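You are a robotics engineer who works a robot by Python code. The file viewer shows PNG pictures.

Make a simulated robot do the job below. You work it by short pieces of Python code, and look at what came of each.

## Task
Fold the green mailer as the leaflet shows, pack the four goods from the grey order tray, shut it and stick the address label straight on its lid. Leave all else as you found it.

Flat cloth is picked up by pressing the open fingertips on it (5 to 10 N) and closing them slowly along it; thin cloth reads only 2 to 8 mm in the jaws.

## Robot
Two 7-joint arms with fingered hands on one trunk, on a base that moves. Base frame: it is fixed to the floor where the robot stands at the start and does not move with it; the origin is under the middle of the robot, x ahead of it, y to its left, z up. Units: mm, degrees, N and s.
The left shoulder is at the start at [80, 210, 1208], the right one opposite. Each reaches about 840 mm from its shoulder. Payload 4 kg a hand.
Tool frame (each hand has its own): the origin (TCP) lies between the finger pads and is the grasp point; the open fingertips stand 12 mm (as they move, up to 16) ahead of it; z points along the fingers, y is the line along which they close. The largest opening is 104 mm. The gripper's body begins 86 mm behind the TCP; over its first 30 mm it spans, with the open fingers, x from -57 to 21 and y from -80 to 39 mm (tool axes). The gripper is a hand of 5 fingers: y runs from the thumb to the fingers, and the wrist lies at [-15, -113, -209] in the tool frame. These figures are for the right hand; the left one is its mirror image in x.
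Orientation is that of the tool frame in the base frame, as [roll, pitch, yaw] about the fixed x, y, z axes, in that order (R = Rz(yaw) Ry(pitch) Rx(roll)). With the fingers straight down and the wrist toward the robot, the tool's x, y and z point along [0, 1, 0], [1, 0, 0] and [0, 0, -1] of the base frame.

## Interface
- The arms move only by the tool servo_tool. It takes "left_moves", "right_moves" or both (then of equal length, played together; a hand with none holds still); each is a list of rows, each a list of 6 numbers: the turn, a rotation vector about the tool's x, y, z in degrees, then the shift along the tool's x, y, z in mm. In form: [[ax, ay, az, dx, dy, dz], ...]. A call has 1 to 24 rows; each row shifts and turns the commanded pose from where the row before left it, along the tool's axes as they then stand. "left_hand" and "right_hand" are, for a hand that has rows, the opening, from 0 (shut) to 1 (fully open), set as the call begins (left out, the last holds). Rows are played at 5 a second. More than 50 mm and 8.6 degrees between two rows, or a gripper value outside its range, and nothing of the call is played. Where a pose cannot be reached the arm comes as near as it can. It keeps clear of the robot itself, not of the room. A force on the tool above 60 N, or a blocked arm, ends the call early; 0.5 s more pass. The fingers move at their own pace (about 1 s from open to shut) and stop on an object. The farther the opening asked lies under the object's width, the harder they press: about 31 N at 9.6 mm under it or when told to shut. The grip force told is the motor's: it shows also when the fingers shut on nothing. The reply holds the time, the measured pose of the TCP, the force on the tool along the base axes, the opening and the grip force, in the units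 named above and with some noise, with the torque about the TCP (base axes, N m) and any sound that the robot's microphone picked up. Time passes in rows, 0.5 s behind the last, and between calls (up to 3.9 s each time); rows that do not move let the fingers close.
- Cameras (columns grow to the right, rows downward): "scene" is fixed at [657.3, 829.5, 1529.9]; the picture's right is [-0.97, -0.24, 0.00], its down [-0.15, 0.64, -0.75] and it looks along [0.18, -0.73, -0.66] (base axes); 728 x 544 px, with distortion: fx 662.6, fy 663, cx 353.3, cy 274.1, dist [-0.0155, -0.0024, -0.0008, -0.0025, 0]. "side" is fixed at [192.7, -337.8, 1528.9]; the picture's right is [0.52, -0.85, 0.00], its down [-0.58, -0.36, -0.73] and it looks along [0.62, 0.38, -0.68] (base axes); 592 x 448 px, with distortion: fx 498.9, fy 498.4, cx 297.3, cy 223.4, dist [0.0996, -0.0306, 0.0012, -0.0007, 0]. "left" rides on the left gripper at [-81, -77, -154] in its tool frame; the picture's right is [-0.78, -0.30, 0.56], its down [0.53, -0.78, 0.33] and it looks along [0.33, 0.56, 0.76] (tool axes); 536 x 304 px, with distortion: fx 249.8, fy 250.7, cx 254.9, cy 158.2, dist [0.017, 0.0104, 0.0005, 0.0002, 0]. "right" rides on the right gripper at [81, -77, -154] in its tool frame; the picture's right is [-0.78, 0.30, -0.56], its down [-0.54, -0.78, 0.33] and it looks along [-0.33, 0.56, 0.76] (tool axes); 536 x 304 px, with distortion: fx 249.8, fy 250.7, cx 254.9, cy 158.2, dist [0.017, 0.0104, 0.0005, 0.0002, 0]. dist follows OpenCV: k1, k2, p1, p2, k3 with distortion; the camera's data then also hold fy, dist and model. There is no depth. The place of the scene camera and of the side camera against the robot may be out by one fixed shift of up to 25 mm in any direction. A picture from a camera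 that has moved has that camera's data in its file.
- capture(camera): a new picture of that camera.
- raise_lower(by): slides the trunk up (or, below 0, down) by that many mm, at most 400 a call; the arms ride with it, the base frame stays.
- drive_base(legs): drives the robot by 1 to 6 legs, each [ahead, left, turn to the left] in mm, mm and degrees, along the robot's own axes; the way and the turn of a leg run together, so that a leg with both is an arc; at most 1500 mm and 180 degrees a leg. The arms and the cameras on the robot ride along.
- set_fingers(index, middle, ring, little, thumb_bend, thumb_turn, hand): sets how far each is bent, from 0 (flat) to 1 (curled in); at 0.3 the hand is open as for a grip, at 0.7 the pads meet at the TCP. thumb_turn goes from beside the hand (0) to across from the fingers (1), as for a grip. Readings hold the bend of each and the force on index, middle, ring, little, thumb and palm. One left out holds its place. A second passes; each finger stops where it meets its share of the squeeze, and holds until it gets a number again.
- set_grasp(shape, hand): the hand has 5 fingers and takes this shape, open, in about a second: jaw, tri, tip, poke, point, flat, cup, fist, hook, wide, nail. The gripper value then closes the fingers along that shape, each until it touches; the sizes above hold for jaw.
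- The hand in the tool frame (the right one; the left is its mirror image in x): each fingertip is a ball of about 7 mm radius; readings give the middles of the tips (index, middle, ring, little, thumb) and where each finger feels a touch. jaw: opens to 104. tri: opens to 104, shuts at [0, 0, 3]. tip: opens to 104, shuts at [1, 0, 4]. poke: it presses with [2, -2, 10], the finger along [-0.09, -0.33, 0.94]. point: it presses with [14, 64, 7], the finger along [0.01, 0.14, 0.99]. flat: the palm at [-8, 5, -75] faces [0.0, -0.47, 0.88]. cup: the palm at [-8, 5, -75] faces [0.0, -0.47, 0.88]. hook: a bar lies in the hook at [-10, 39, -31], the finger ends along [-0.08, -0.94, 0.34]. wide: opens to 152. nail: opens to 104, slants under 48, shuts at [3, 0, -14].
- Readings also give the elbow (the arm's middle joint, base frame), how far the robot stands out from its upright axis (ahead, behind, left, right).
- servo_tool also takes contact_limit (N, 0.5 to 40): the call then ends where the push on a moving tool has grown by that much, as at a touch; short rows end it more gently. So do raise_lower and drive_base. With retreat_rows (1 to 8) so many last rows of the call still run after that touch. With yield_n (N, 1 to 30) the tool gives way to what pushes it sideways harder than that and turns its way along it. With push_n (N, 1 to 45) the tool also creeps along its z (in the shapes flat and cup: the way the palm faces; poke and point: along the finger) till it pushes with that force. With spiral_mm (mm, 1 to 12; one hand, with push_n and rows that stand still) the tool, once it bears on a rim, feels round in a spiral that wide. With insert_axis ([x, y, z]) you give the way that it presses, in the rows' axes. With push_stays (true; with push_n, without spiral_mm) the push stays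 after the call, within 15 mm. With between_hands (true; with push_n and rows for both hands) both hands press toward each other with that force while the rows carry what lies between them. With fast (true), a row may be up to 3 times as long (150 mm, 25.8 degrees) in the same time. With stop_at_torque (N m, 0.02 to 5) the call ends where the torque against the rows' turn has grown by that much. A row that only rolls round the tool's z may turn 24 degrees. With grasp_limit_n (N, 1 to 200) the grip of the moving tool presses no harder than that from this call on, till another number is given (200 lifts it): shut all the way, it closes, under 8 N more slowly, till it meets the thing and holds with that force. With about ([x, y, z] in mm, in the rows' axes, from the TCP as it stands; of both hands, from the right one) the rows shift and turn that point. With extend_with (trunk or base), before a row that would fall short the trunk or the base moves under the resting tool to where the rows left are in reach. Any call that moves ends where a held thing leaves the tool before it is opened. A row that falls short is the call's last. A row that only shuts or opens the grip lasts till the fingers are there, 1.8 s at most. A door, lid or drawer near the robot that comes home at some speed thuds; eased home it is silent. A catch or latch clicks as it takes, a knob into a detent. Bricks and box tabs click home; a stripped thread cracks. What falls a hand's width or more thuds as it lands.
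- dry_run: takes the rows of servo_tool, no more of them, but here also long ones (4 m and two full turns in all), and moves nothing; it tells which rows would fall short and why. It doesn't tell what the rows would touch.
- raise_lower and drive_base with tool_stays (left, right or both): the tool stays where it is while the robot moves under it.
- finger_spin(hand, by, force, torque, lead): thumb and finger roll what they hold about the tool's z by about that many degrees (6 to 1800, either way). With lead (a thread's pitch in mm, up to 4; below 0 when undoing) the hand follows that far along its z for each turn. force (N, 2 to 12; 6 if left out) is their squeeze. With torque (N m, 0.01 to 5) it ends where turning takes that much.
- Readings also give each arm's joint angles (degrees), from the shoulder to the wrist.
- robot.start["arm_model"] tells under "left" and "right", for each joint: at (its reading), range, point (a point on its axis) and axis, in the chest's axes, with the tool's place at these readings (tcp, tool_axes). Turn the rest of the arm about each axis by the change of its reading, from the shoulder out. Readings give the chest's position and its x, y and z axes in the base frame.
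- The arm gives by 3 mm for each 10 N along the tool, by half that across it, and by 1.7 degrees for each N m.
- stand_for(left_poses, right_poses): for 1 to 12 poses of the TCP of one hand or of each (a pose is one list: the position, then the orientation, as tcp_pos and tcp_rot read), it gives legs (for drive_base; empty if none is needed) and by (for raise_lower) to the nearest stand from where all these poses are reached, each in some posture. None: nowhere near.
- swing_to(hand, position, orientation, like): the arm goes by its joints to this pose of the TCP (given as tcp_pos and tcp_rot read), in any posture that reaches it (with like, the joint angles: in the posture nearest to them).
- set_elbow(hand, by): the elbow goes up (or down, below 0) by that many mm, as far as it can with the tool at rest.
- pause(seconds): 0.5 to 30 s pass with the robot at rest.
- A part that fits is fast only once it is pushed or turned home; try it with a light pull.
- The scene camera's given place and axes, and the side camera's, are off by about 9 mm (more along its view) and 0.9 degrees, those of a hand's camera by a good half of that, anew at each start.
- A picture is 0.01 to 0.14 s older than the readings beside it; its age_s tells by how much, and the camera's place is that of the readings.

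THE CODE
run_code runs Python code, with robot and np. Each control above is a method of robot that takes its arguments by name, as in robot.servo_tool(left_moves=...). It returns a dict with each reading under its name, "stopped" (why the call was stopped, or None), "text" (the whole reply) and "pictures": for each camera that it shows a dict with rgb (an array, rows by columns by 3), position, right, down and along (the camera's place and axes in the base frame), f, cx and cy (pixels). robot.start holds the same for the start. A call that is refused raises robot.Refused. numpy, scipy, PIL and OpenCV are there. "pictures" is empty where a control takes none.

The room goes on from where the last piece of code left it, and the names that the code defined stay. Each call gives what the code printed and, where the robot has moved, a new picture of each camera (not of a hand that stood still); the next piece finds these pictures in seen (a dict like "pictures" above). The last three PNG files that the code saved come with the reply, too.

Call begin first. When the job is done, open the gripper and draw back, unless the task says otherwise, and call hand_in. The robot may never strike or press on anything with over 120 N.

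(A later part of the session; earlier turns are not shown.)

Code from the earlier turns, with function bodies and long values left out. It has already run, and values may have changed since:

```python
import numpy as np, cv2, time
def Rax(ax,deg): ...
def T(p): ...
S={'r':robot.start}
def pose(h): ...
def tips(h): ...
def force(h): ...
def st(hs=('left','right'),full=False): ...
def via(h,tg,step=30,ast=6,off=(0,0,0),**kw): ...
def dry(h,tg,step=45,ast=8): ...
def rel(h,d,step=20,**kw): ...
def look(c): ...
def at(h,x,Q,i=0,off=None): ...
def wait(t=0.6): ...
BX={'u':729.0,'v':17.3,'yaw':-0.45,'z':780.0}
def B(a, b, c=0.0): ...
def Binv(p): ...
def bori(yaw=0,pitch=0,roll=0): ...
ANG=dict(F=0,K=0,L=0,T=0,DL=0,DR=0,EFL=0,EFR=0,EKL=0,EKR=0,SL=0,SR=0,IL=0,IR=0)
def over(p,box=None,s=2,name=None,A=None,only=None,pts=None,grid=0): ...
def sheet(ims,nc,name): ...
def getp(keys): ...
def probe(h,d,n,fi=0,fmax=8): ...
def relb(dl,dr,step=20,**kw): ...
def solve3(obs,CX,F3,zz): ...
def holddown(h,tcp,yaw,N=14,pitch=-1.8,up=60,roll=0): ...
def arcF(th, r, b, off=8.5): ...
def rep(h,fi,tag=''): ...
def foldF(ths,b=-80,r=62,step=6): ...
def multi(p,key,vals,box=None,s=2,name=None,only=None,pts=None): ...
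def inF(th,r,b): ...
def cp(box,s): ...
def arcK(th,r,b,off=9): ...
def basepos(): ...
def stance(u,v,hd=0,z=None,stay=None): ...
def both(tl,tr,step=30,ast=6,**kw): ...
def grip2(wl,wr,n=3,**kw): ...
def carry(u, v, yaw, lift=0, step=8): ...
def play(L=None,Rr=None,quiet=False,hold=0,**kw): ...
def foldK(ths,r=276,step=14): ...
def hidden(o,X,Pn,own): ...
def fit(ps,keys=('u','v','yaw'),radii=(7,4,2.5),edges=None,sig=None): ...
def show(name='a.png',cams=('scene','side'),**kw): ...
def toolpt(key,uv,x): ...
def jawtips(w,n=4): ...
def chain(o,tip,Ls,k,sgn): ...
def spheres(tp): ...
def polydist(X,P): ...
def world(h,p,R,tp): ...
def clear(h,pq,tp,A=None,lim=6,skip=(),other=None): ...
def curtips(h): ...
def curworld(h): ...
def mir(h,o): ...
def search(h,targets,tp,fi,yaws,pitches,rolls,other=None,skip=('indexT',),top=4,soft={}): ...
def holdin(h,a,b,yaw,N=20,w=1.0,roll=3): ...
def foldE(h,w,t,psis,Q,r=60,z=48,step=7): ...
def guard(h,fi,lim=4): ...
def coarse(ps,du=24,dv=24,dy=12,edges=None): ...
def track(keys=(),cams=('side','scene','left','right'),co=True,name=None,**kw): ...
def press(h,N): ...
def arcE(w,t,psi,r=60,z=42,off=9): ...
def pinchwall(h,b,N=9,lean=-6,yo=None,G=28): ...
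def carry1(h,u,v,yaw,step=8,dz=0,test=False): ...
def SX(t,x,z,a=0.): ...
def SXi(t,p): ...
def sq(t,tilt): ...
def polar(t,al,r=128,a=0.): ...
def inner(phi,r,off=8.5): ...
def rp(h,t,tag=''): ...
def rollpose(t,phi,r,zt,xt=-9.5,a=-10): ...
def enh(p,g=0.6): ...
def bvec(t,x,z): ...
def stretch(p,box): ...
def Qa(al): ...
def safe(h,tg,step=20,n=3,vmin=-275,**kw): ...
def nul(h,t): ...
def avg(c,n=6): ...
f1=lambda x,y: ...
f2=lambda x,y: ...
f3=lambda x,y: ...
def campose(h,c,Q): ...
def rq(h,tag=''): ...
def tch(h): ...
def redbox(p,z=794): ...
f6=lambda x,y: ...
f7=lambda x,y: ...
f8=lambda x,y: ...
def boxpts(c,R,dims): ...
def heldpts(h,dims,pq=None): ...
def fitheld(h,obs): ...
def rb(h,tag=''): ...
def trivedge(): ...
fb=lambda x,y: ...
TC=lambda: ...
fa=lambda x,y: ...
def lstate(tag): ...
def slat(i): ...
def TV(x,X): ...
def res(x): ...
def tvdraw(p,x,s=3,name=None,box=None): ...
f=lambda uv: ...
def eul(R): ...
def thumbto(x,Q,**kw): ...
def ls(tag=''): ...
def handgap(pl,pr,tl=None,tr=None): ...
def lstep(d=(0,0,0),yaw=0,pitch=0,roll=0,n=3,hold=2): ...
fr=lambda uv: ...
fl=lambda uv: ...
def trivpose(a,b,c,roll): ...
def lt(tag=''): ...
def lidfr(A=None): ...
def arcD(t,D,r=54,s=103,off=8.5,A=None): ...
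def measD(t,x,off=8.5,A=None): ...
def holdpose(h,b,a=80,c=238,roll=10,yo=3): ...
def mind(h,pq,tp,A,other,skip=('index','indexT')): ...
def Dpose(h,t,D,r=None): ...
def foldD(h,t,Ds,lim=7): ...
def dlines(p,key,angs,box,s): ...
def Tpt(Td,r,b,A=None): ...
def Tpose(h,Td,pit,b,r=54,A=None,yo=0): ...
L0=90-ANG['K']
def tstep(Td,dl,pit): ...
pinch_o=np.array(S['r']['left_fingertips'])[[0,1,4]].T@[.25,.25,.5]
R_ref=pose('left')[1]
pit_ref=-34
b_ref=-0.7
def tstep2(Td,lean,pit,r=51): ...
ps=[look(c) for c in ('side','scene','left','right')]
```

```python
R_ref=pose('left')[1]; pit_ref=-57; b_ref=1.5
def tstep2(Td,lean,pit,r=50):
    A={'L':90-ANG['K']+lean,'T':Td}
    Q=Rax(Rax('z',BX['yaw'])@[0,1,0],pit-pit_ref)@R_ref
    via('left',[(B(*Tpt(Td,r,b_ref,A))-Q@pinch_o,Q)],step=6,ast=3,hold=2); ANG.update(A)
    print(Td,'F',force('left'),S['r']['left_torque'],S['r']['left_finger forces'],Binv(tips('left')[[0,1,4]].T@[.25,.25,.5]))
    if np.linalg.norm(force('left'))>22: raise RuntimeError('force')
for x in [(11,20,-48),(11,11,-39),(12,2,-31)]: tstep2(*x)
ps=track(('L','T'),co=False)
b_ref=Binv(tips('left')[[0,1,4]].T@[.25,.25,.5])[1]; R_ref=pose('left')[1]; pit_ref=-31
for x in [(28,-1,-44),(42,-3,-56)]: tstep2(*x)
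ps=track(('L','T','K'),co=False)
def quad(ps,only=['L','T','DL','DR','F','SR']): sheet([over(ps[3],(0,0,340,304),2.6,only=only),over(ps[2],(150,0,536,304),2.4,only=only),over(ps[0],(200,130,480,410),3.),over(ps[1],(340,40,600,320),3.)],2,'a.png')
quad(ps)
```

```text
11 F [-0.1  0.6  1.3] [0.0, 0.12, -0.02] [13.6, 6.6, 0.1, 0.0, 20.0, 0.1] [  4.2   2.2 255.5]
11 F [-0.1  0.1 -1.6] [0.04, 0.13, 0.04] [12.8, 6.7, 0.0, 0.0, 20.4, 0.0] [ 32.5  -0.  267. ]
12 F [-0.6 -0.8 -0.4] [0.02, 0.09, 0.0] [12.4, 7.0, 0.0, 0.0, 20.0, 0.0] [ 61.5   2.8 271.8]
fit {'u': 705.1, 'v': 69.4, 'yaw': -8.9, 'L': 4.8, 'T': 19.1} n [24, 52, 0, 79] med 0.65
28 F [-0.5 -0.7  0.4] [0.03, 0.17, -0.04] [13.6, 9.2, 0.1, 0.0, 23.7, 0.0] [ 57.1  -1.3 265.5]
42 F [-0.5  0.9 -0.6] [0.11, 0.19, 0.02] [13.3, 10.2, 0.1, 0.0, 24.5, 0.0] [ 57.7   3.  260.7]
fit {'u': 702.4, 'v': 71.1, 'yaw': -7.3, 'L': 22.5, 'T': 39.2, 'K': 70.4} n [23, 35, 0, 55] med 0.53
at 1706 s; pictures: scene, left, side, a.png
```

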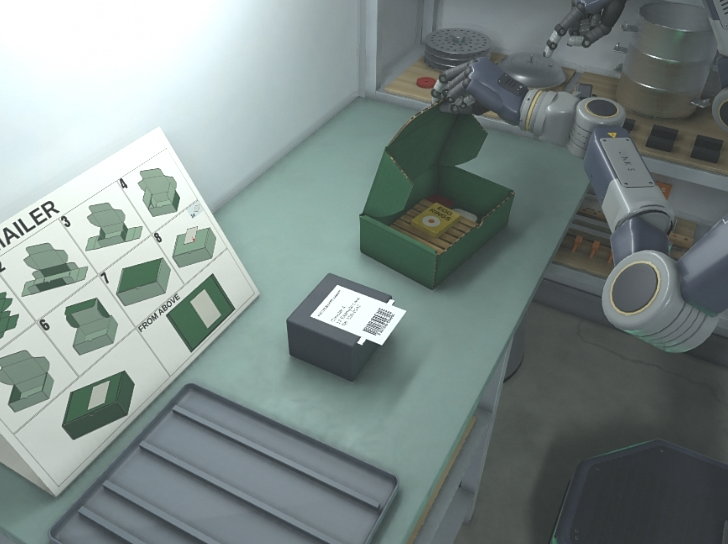

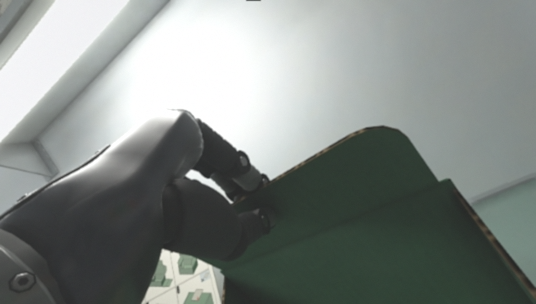

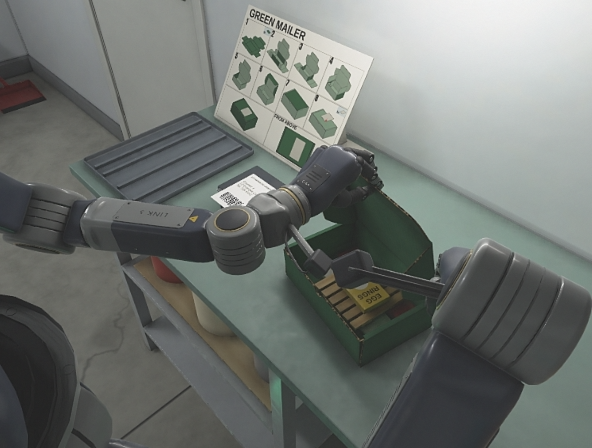

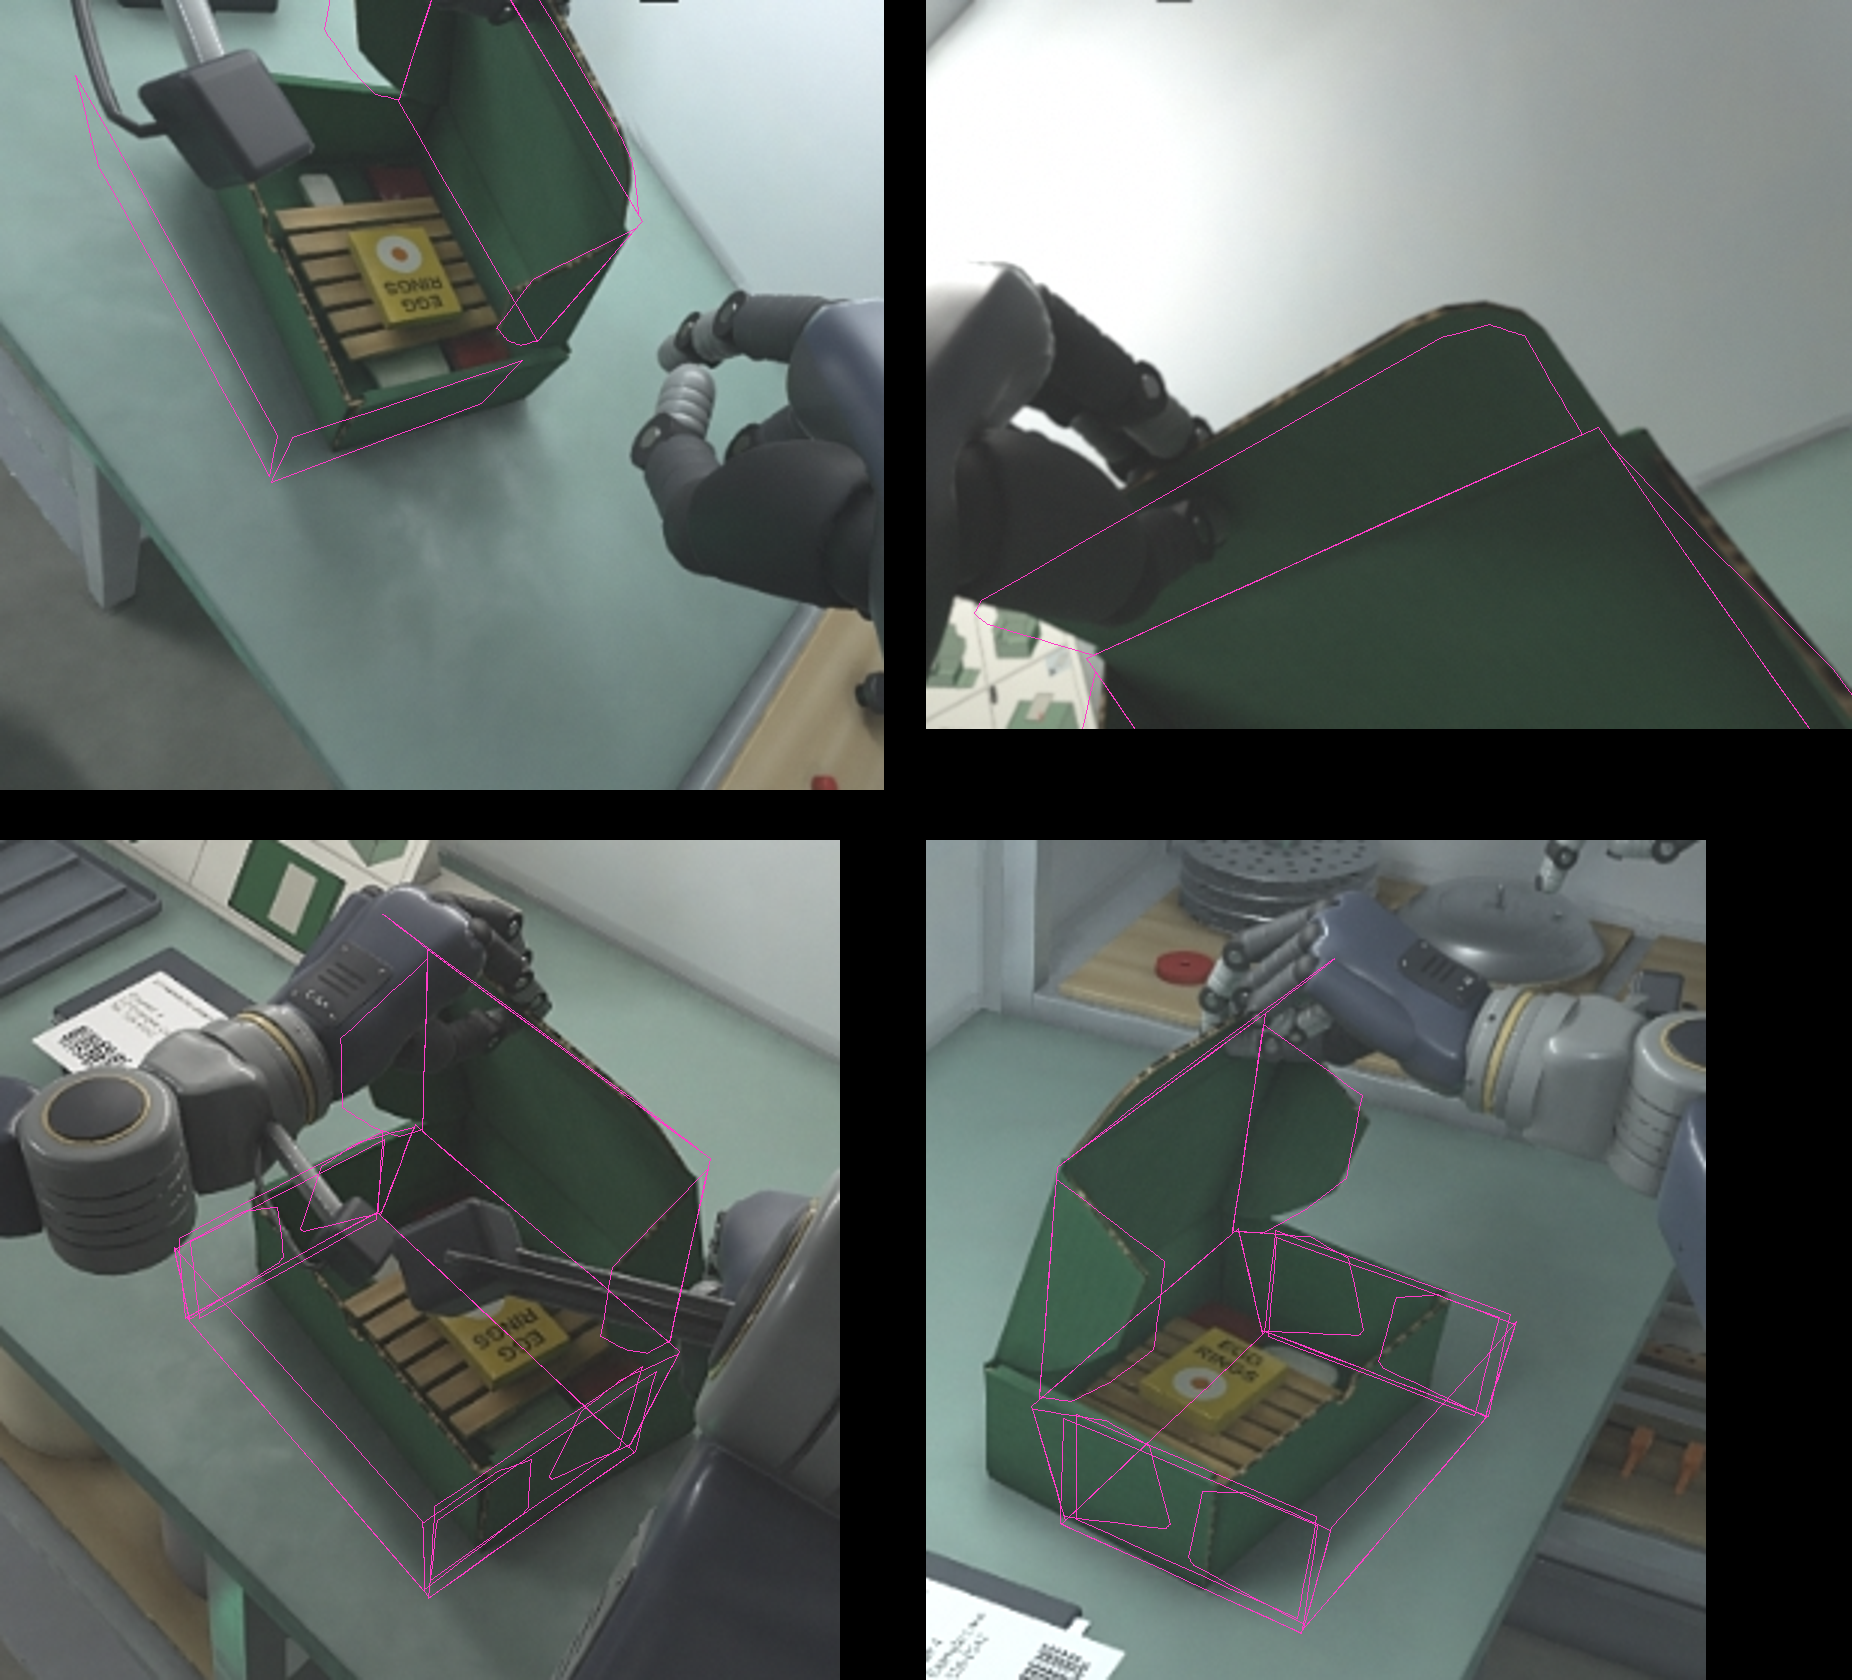

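```python
BX.update(u=755,v=60,yaw=-9); ANG.update(L=22,T=20,K=87.3)
ps=[look(c) for c in ('side','scene','left','right')]
coarse(ps,du=16,dv=16,dy=5)
fit(ps,('u','v','yaw','L','T'))
print(Binv(tips('left')[[0,1,4]].T@[.25,.25,.5]),Tpt(ANG['T'],50,0))
quad(ps)
def brace(h,a,c,yaw=65,b=116.5):
    t=1 if h=='left' else -1
    return at(h,B(a,t*b,c),bori(-t*yaw,3,0))
bp=brace('right',-35,90)
print(clear('right',bp,curtips('right'),lim=25,other=curworld('left')))
for Td,lean,pit in [(40,5,-60),(70,0,-75),(98,-4,-85)]:
    A={'L':90-ANG['K']+lean,'T':Td}; Q=bori(5,pit,0); pq=(B(*Tpt(Td,50,0,A)),Q)
    print(Td,clear('left',pq,curtips('left'),A=A,lim=25,skip=('index','indexT','middle','middleT','thumb','thumbT'),other=world('right',*bp,curtips('right'))),dry('left',[pq]).split('\n')[0])
```

```text
coarse {'u': np.float64(751.0), 'v': np.float64(64.0), 'yaw': np.float64(-13.0), 'z': 780.0}
fit {'u': 750.5, 'v': 62.6, 'yaw': -12.0, 'L': 18.7, 'T': 19.6} n [48, 107, 0, 74] med 0.35
[ 11.7   3.3 260.7] [ 10.3   0.  258.3]
{'index-EFR': 14, 'indexT-EFR': 8, 'index-DR': 22, 'index-SR': 13, 'indexT-SR': 7, 'index-IR': 13, 'indexT-IR': 7}
40 {'ring-T': 14, 'little-T': 20} every row is in reach
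70 {'ring-T': 15, 'little-T': 21} every row is in reach
98 {'ring-T': 17, 'little-T': 23} every row is in reach
at 1706 s; pictures: scene, side, a.png
```

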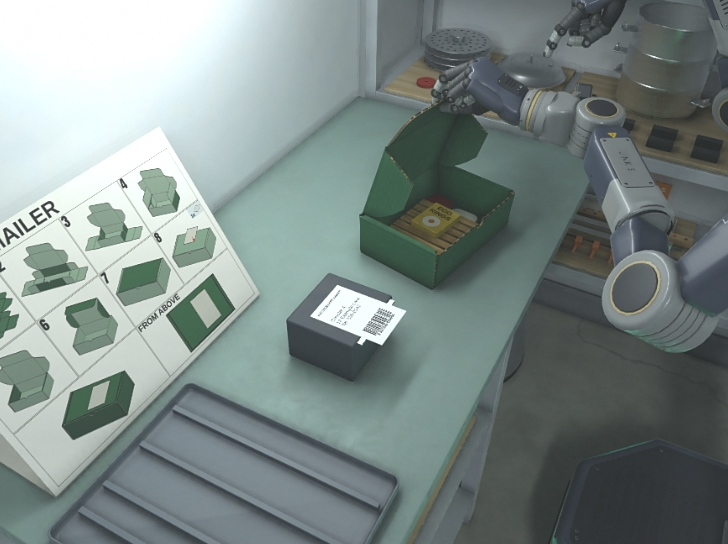

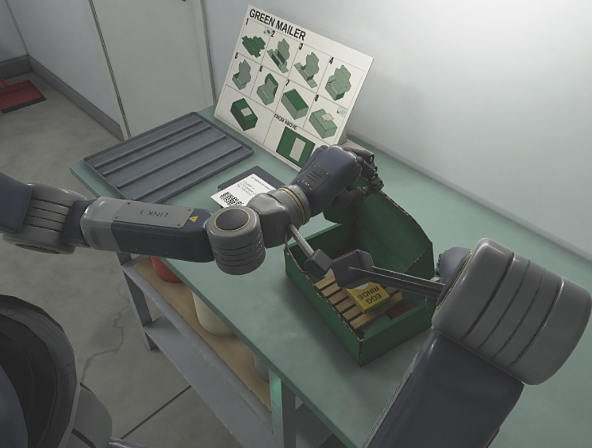

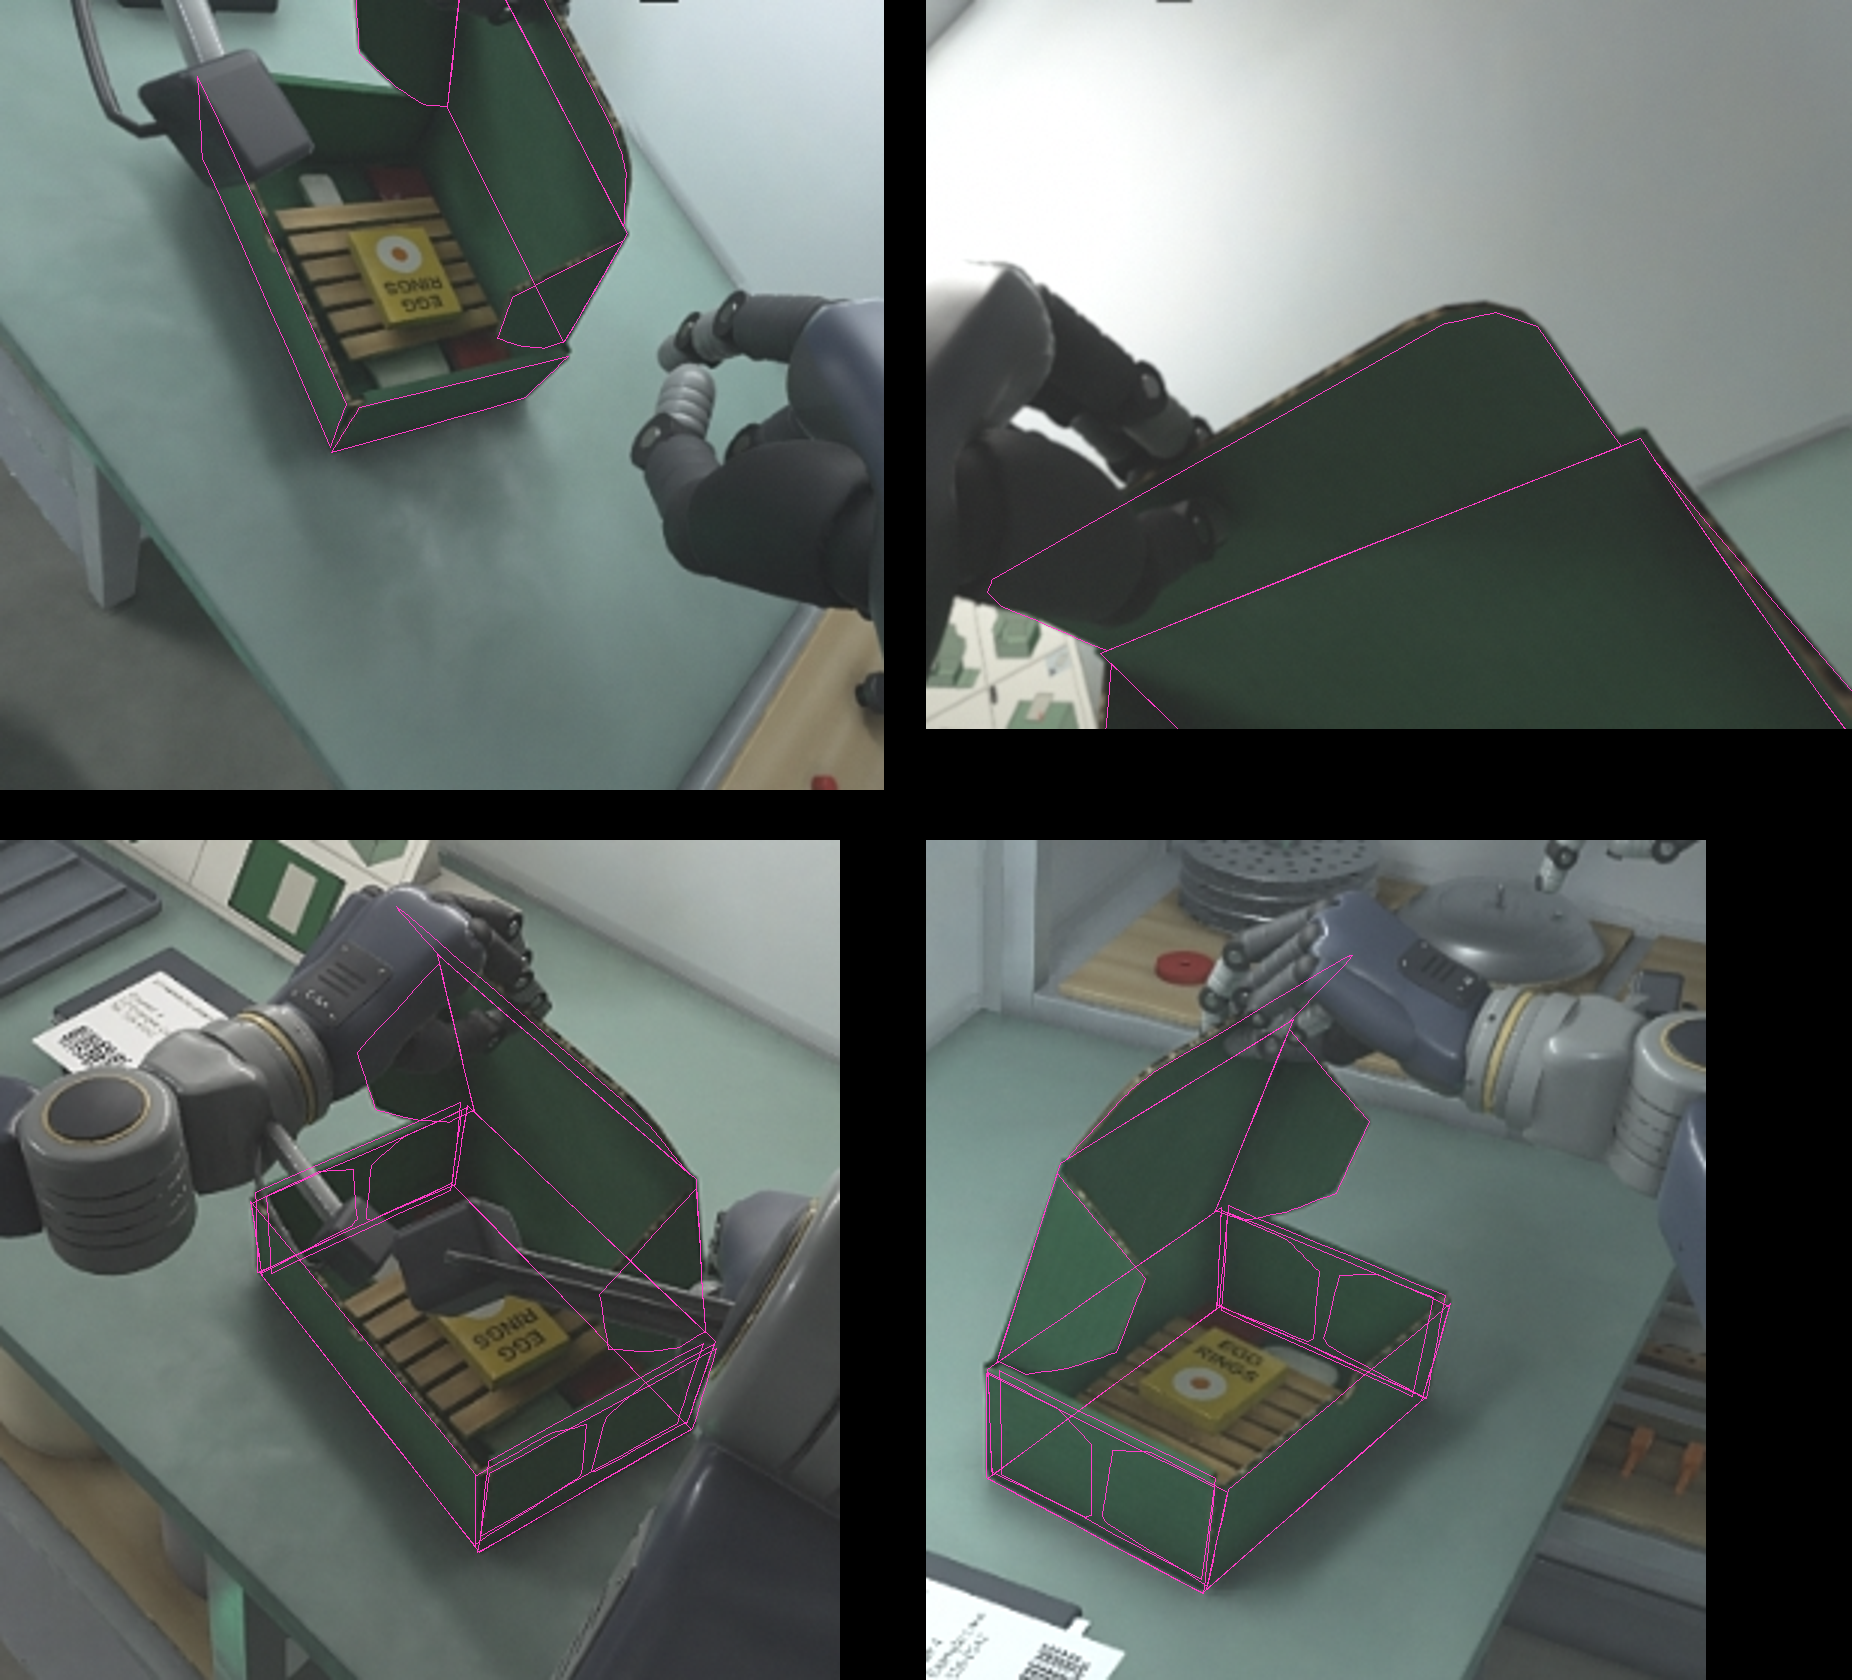

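```python
bp=brace('right',-35,92,b=115)
print(dry('right',[(bp[0]+[-20,-30,110],bp[1]),bp]).split('\n')[0])
via('right',[(bp[0]+[-20,-30,110],bp[1]),(bp[0]+[0,0,25],bp[1]),bp],step=22,hold=1)
print(Binv(tips('right')[0]),T(S['r']['right_elbow']))
ps=track(('L','T'),co=False)
print(Binv(tips('right')[0]))
tp_=tips('right')[0]
over(ps[3],(120,40,400,260),6,'a.png',only=['SR','IR','F'],pts=[tp_,tp_-[0,0,16.5]])
```

```text
every row is in reach
[ -34.  -115.    92.5] [ 327.2 -213.6 1003. ]
fit {'u': 752.5, 'v': 66.7, 'yaw': -11.9, 'L': 19.3, 'T': 20.5} n [46, 108, 0, 43] med 0.56
[ -35.3 -119.3   92.5]
at 1709 s; pictures: scene, right, side, a.png
```

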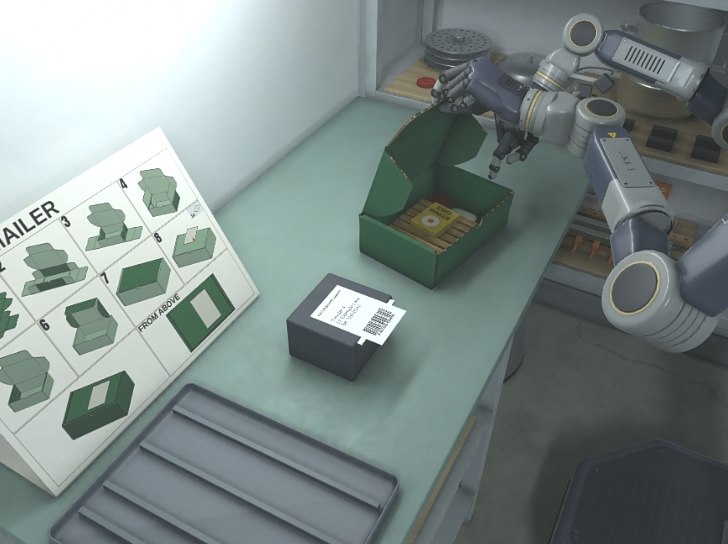

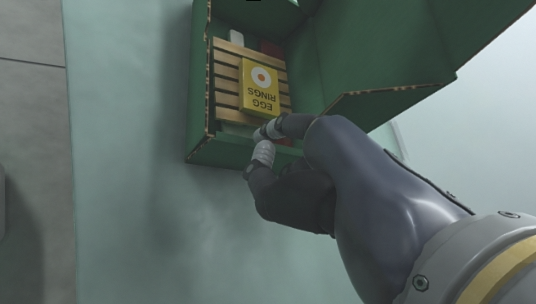

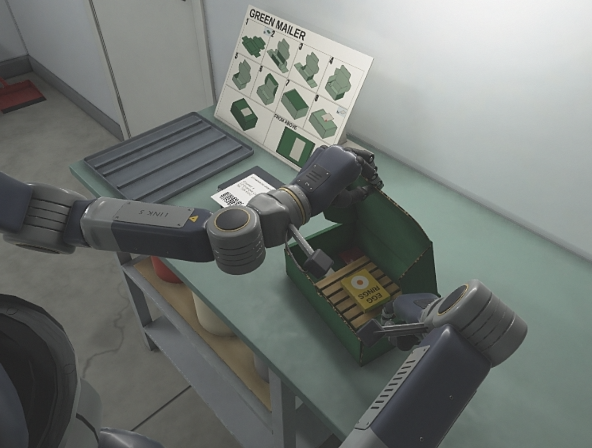

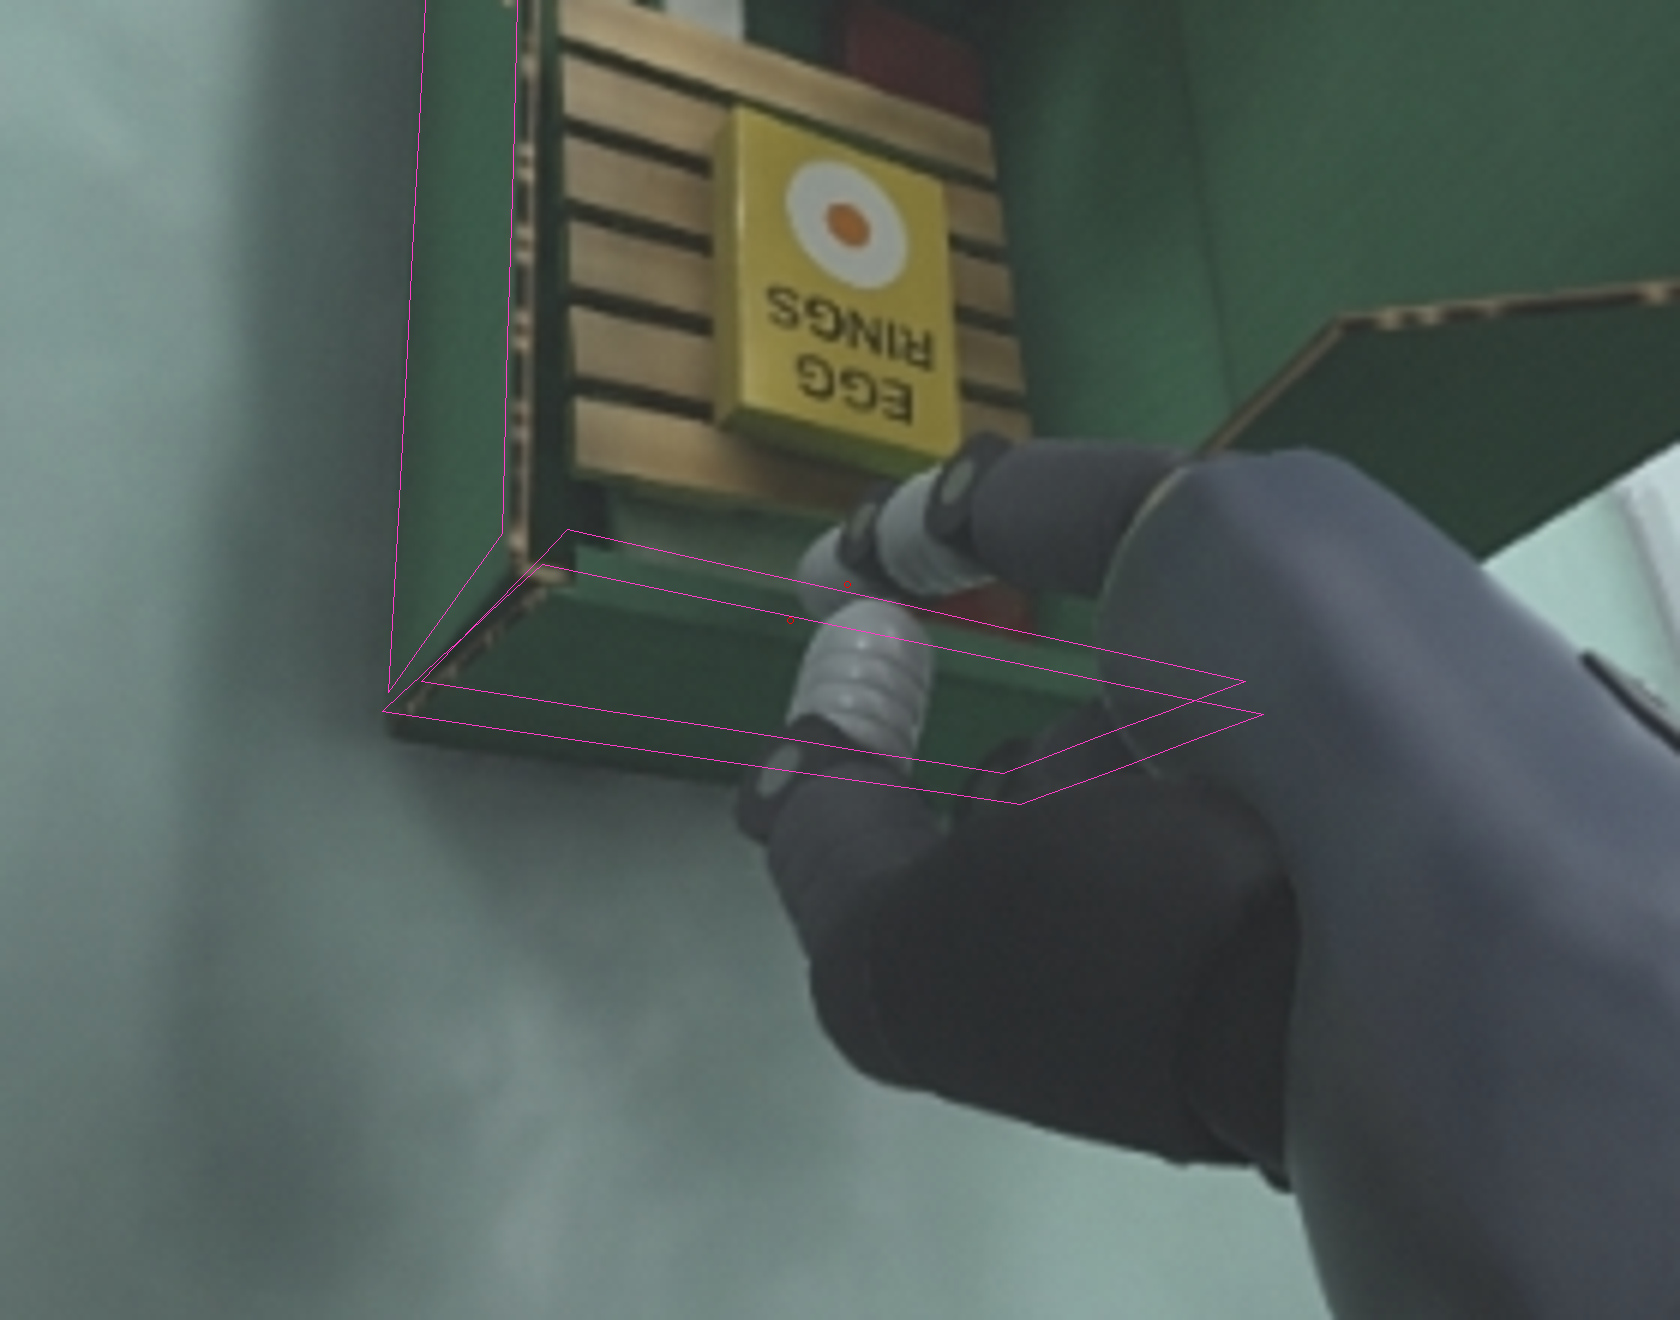

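```python
BX.update(u=751.5,v=63.2,yaw=-12.0); ANG.update(L=19,T=20)
rel('right',(0,0,-7),step=3,hold=1)
rel('right',(0,0,-0.5),push_n=14,push_stays=True,hold=7); st(('right',)); print(Binv(tips('right')[0]))
b_ref=Binv(tips('left')[[0,1,4]].T@[.25,.25,.5])[1]; R_ref=pose('left')[1]; pit_ref=-56
for x in [(30,10,-58),(42,5,-62),(55,2,-68)]: tstep2(*x); print('   R',force('right'),Binv(tips('right')[0]))
ps=track(('L','T'),co=False); quad(ps)
```

```text
R p [ 669.3 -101.1  863.8] rot [ 0.3  0.9 52.9] F [-0.9 -2.4 13.8] w 0.0 ff [14.5, 0.1, 0.0, 0.0, 0.0, 0.1]
[ -31.7 -114.6   83.1]
30 F [0.3 2.  0.2] [0.05, 0.19, 0.02] [12.6, 7.0, 0.0, 0.1, 20.3, 0.1] [ 19.7   1.8 259.9]
   R [-0.3 -2.  14.3] [ -32.5 -114.4   82.4]
42 F [-2.  3.  5.] [0.02, 0.26, -0.06] [14.4, 7.5, 0.0, 0.0, 21.1, 0.0] [ 30.4   2.  258.3]
   R [-0.3 -1.5 13.8] [ -31.2 -112.2   82.1]
55 F [-2.5  1.   7. ] [0.05, 0.07, -0.04] [12.8, 10.4, 0.0, 0.1, 19.7, 0.1] [ 30.5   2.8 252.5]
   R [ 0.9 -1.5 13.2] [ -31.7 -114.    81.6]
fit {'u': 749.7, 'v': 65.4, 'yaw': -13.7, 'L': 0.4, 'T': 63.5} n [49, 52, 1, 33] med 0.5
at 1716 s; pictures: scene, right, left, side, a.png
```

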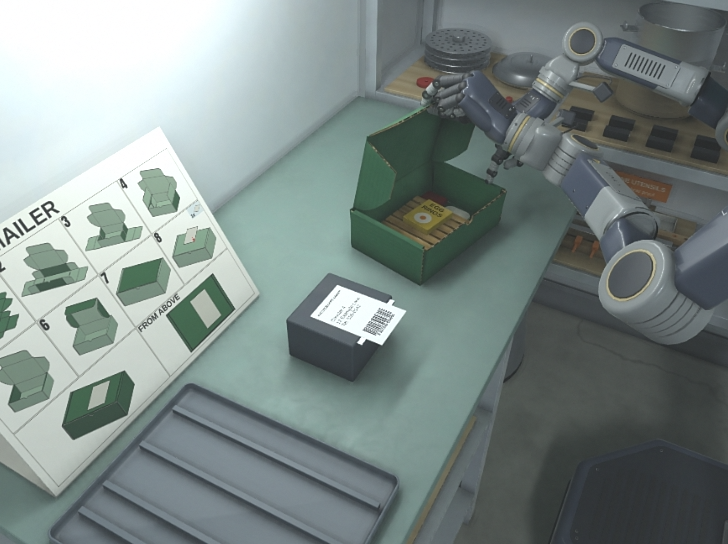

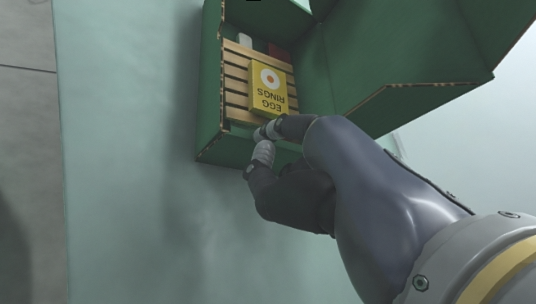

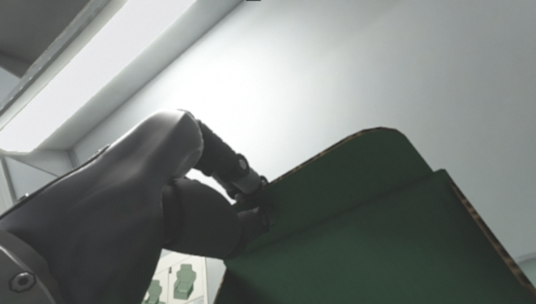

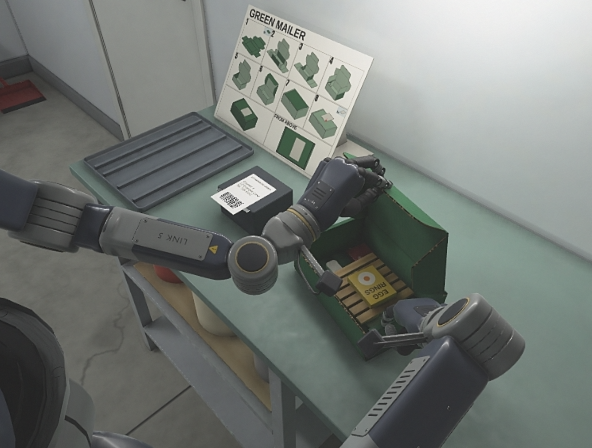

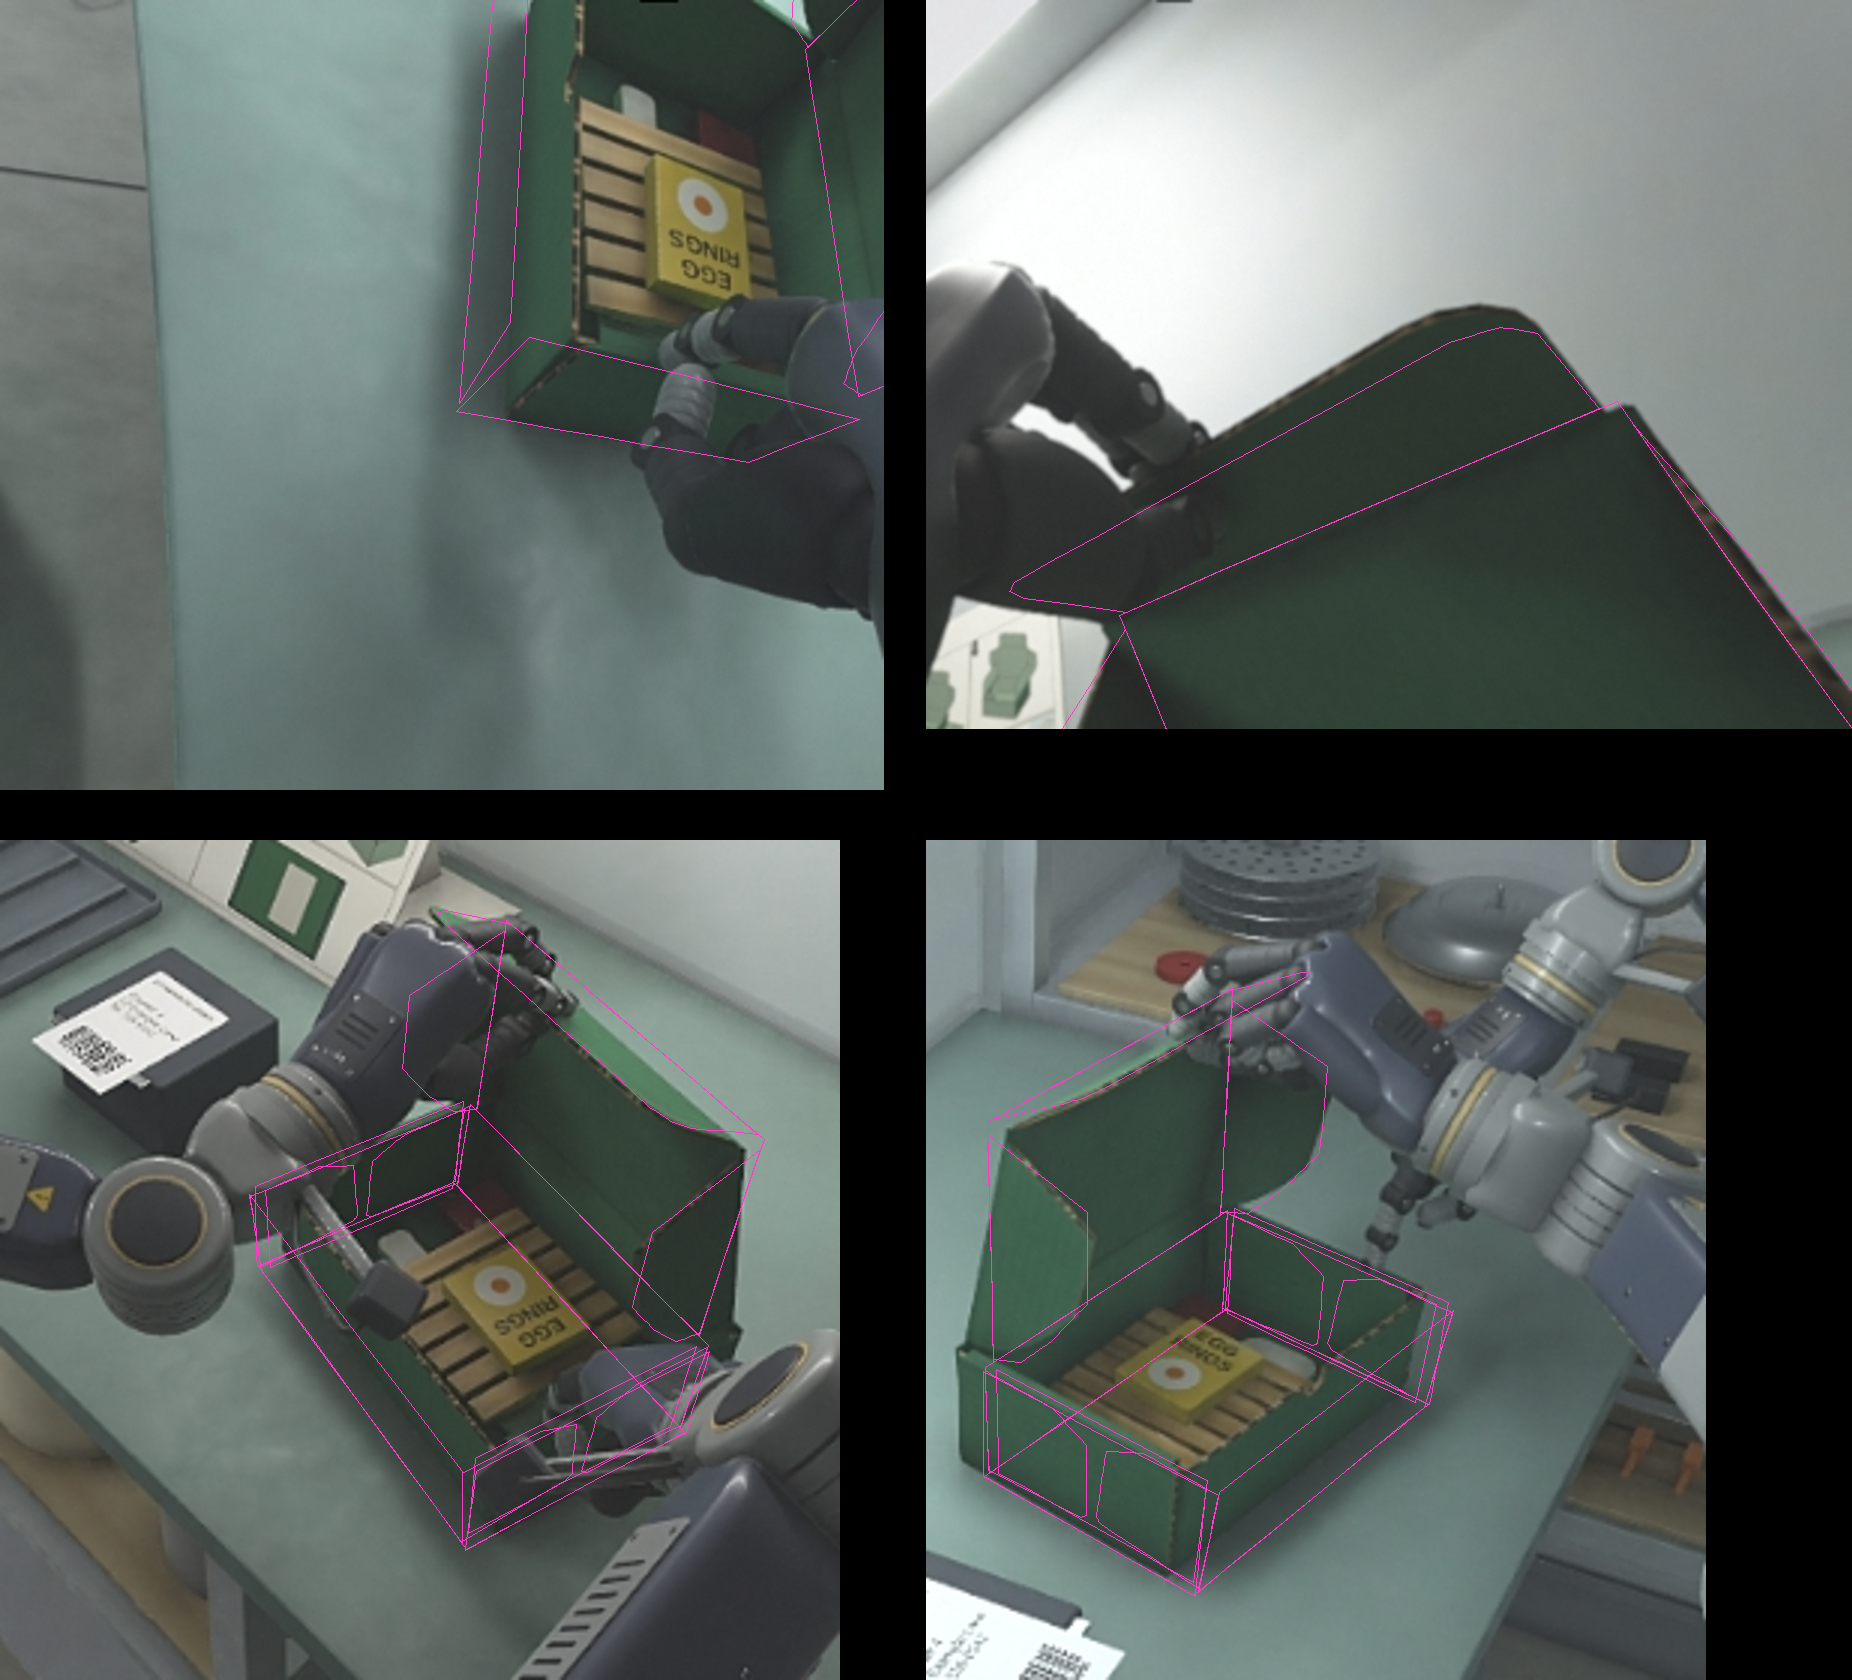

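```python
BX.update(u=768,v=60,yaw=-14); ANG.update(L=12,T=50,K=87.3)
ps=[look(c) for c in ('side','scene','left','right')]
coarse(ps,du=12,dv=12,dy=4)
fit(ps,('u','v','yaw','L','T'))
fit(ps,('u','v','yaw','L','T','K'))
print(Binv(tips('left')[[0,1,4]].T@[.25,.25,.5]),Tpt(ANG['T'],50,0),Binv(tips('right')[0]))
quad(ps)
```

```text
coarse {'u': np.float64(768.0), 'v': np.float64(64.0), 'yaw': np.float64(-14.0), 'z': 780.0}
fit {'u': 769.8, 'v': 63.9, 'yaw': -13.6, 'L': 13.2, 'T': 41.5} n [50, 108, 0, 40] med 0.65
fit {'u': 769.9, 'v': 63.3, 'yaw': -13.7, 'L': 7.1, 'T': 44.9, 'K': 91.1} n [47, 107, 0, 37] med 0.52
[ 12.5  -0.8 252.5] [ 14.3   0.  252. ] [ -46.1 -119.3   81.6]
at 1716 s; pictures: a.png
```

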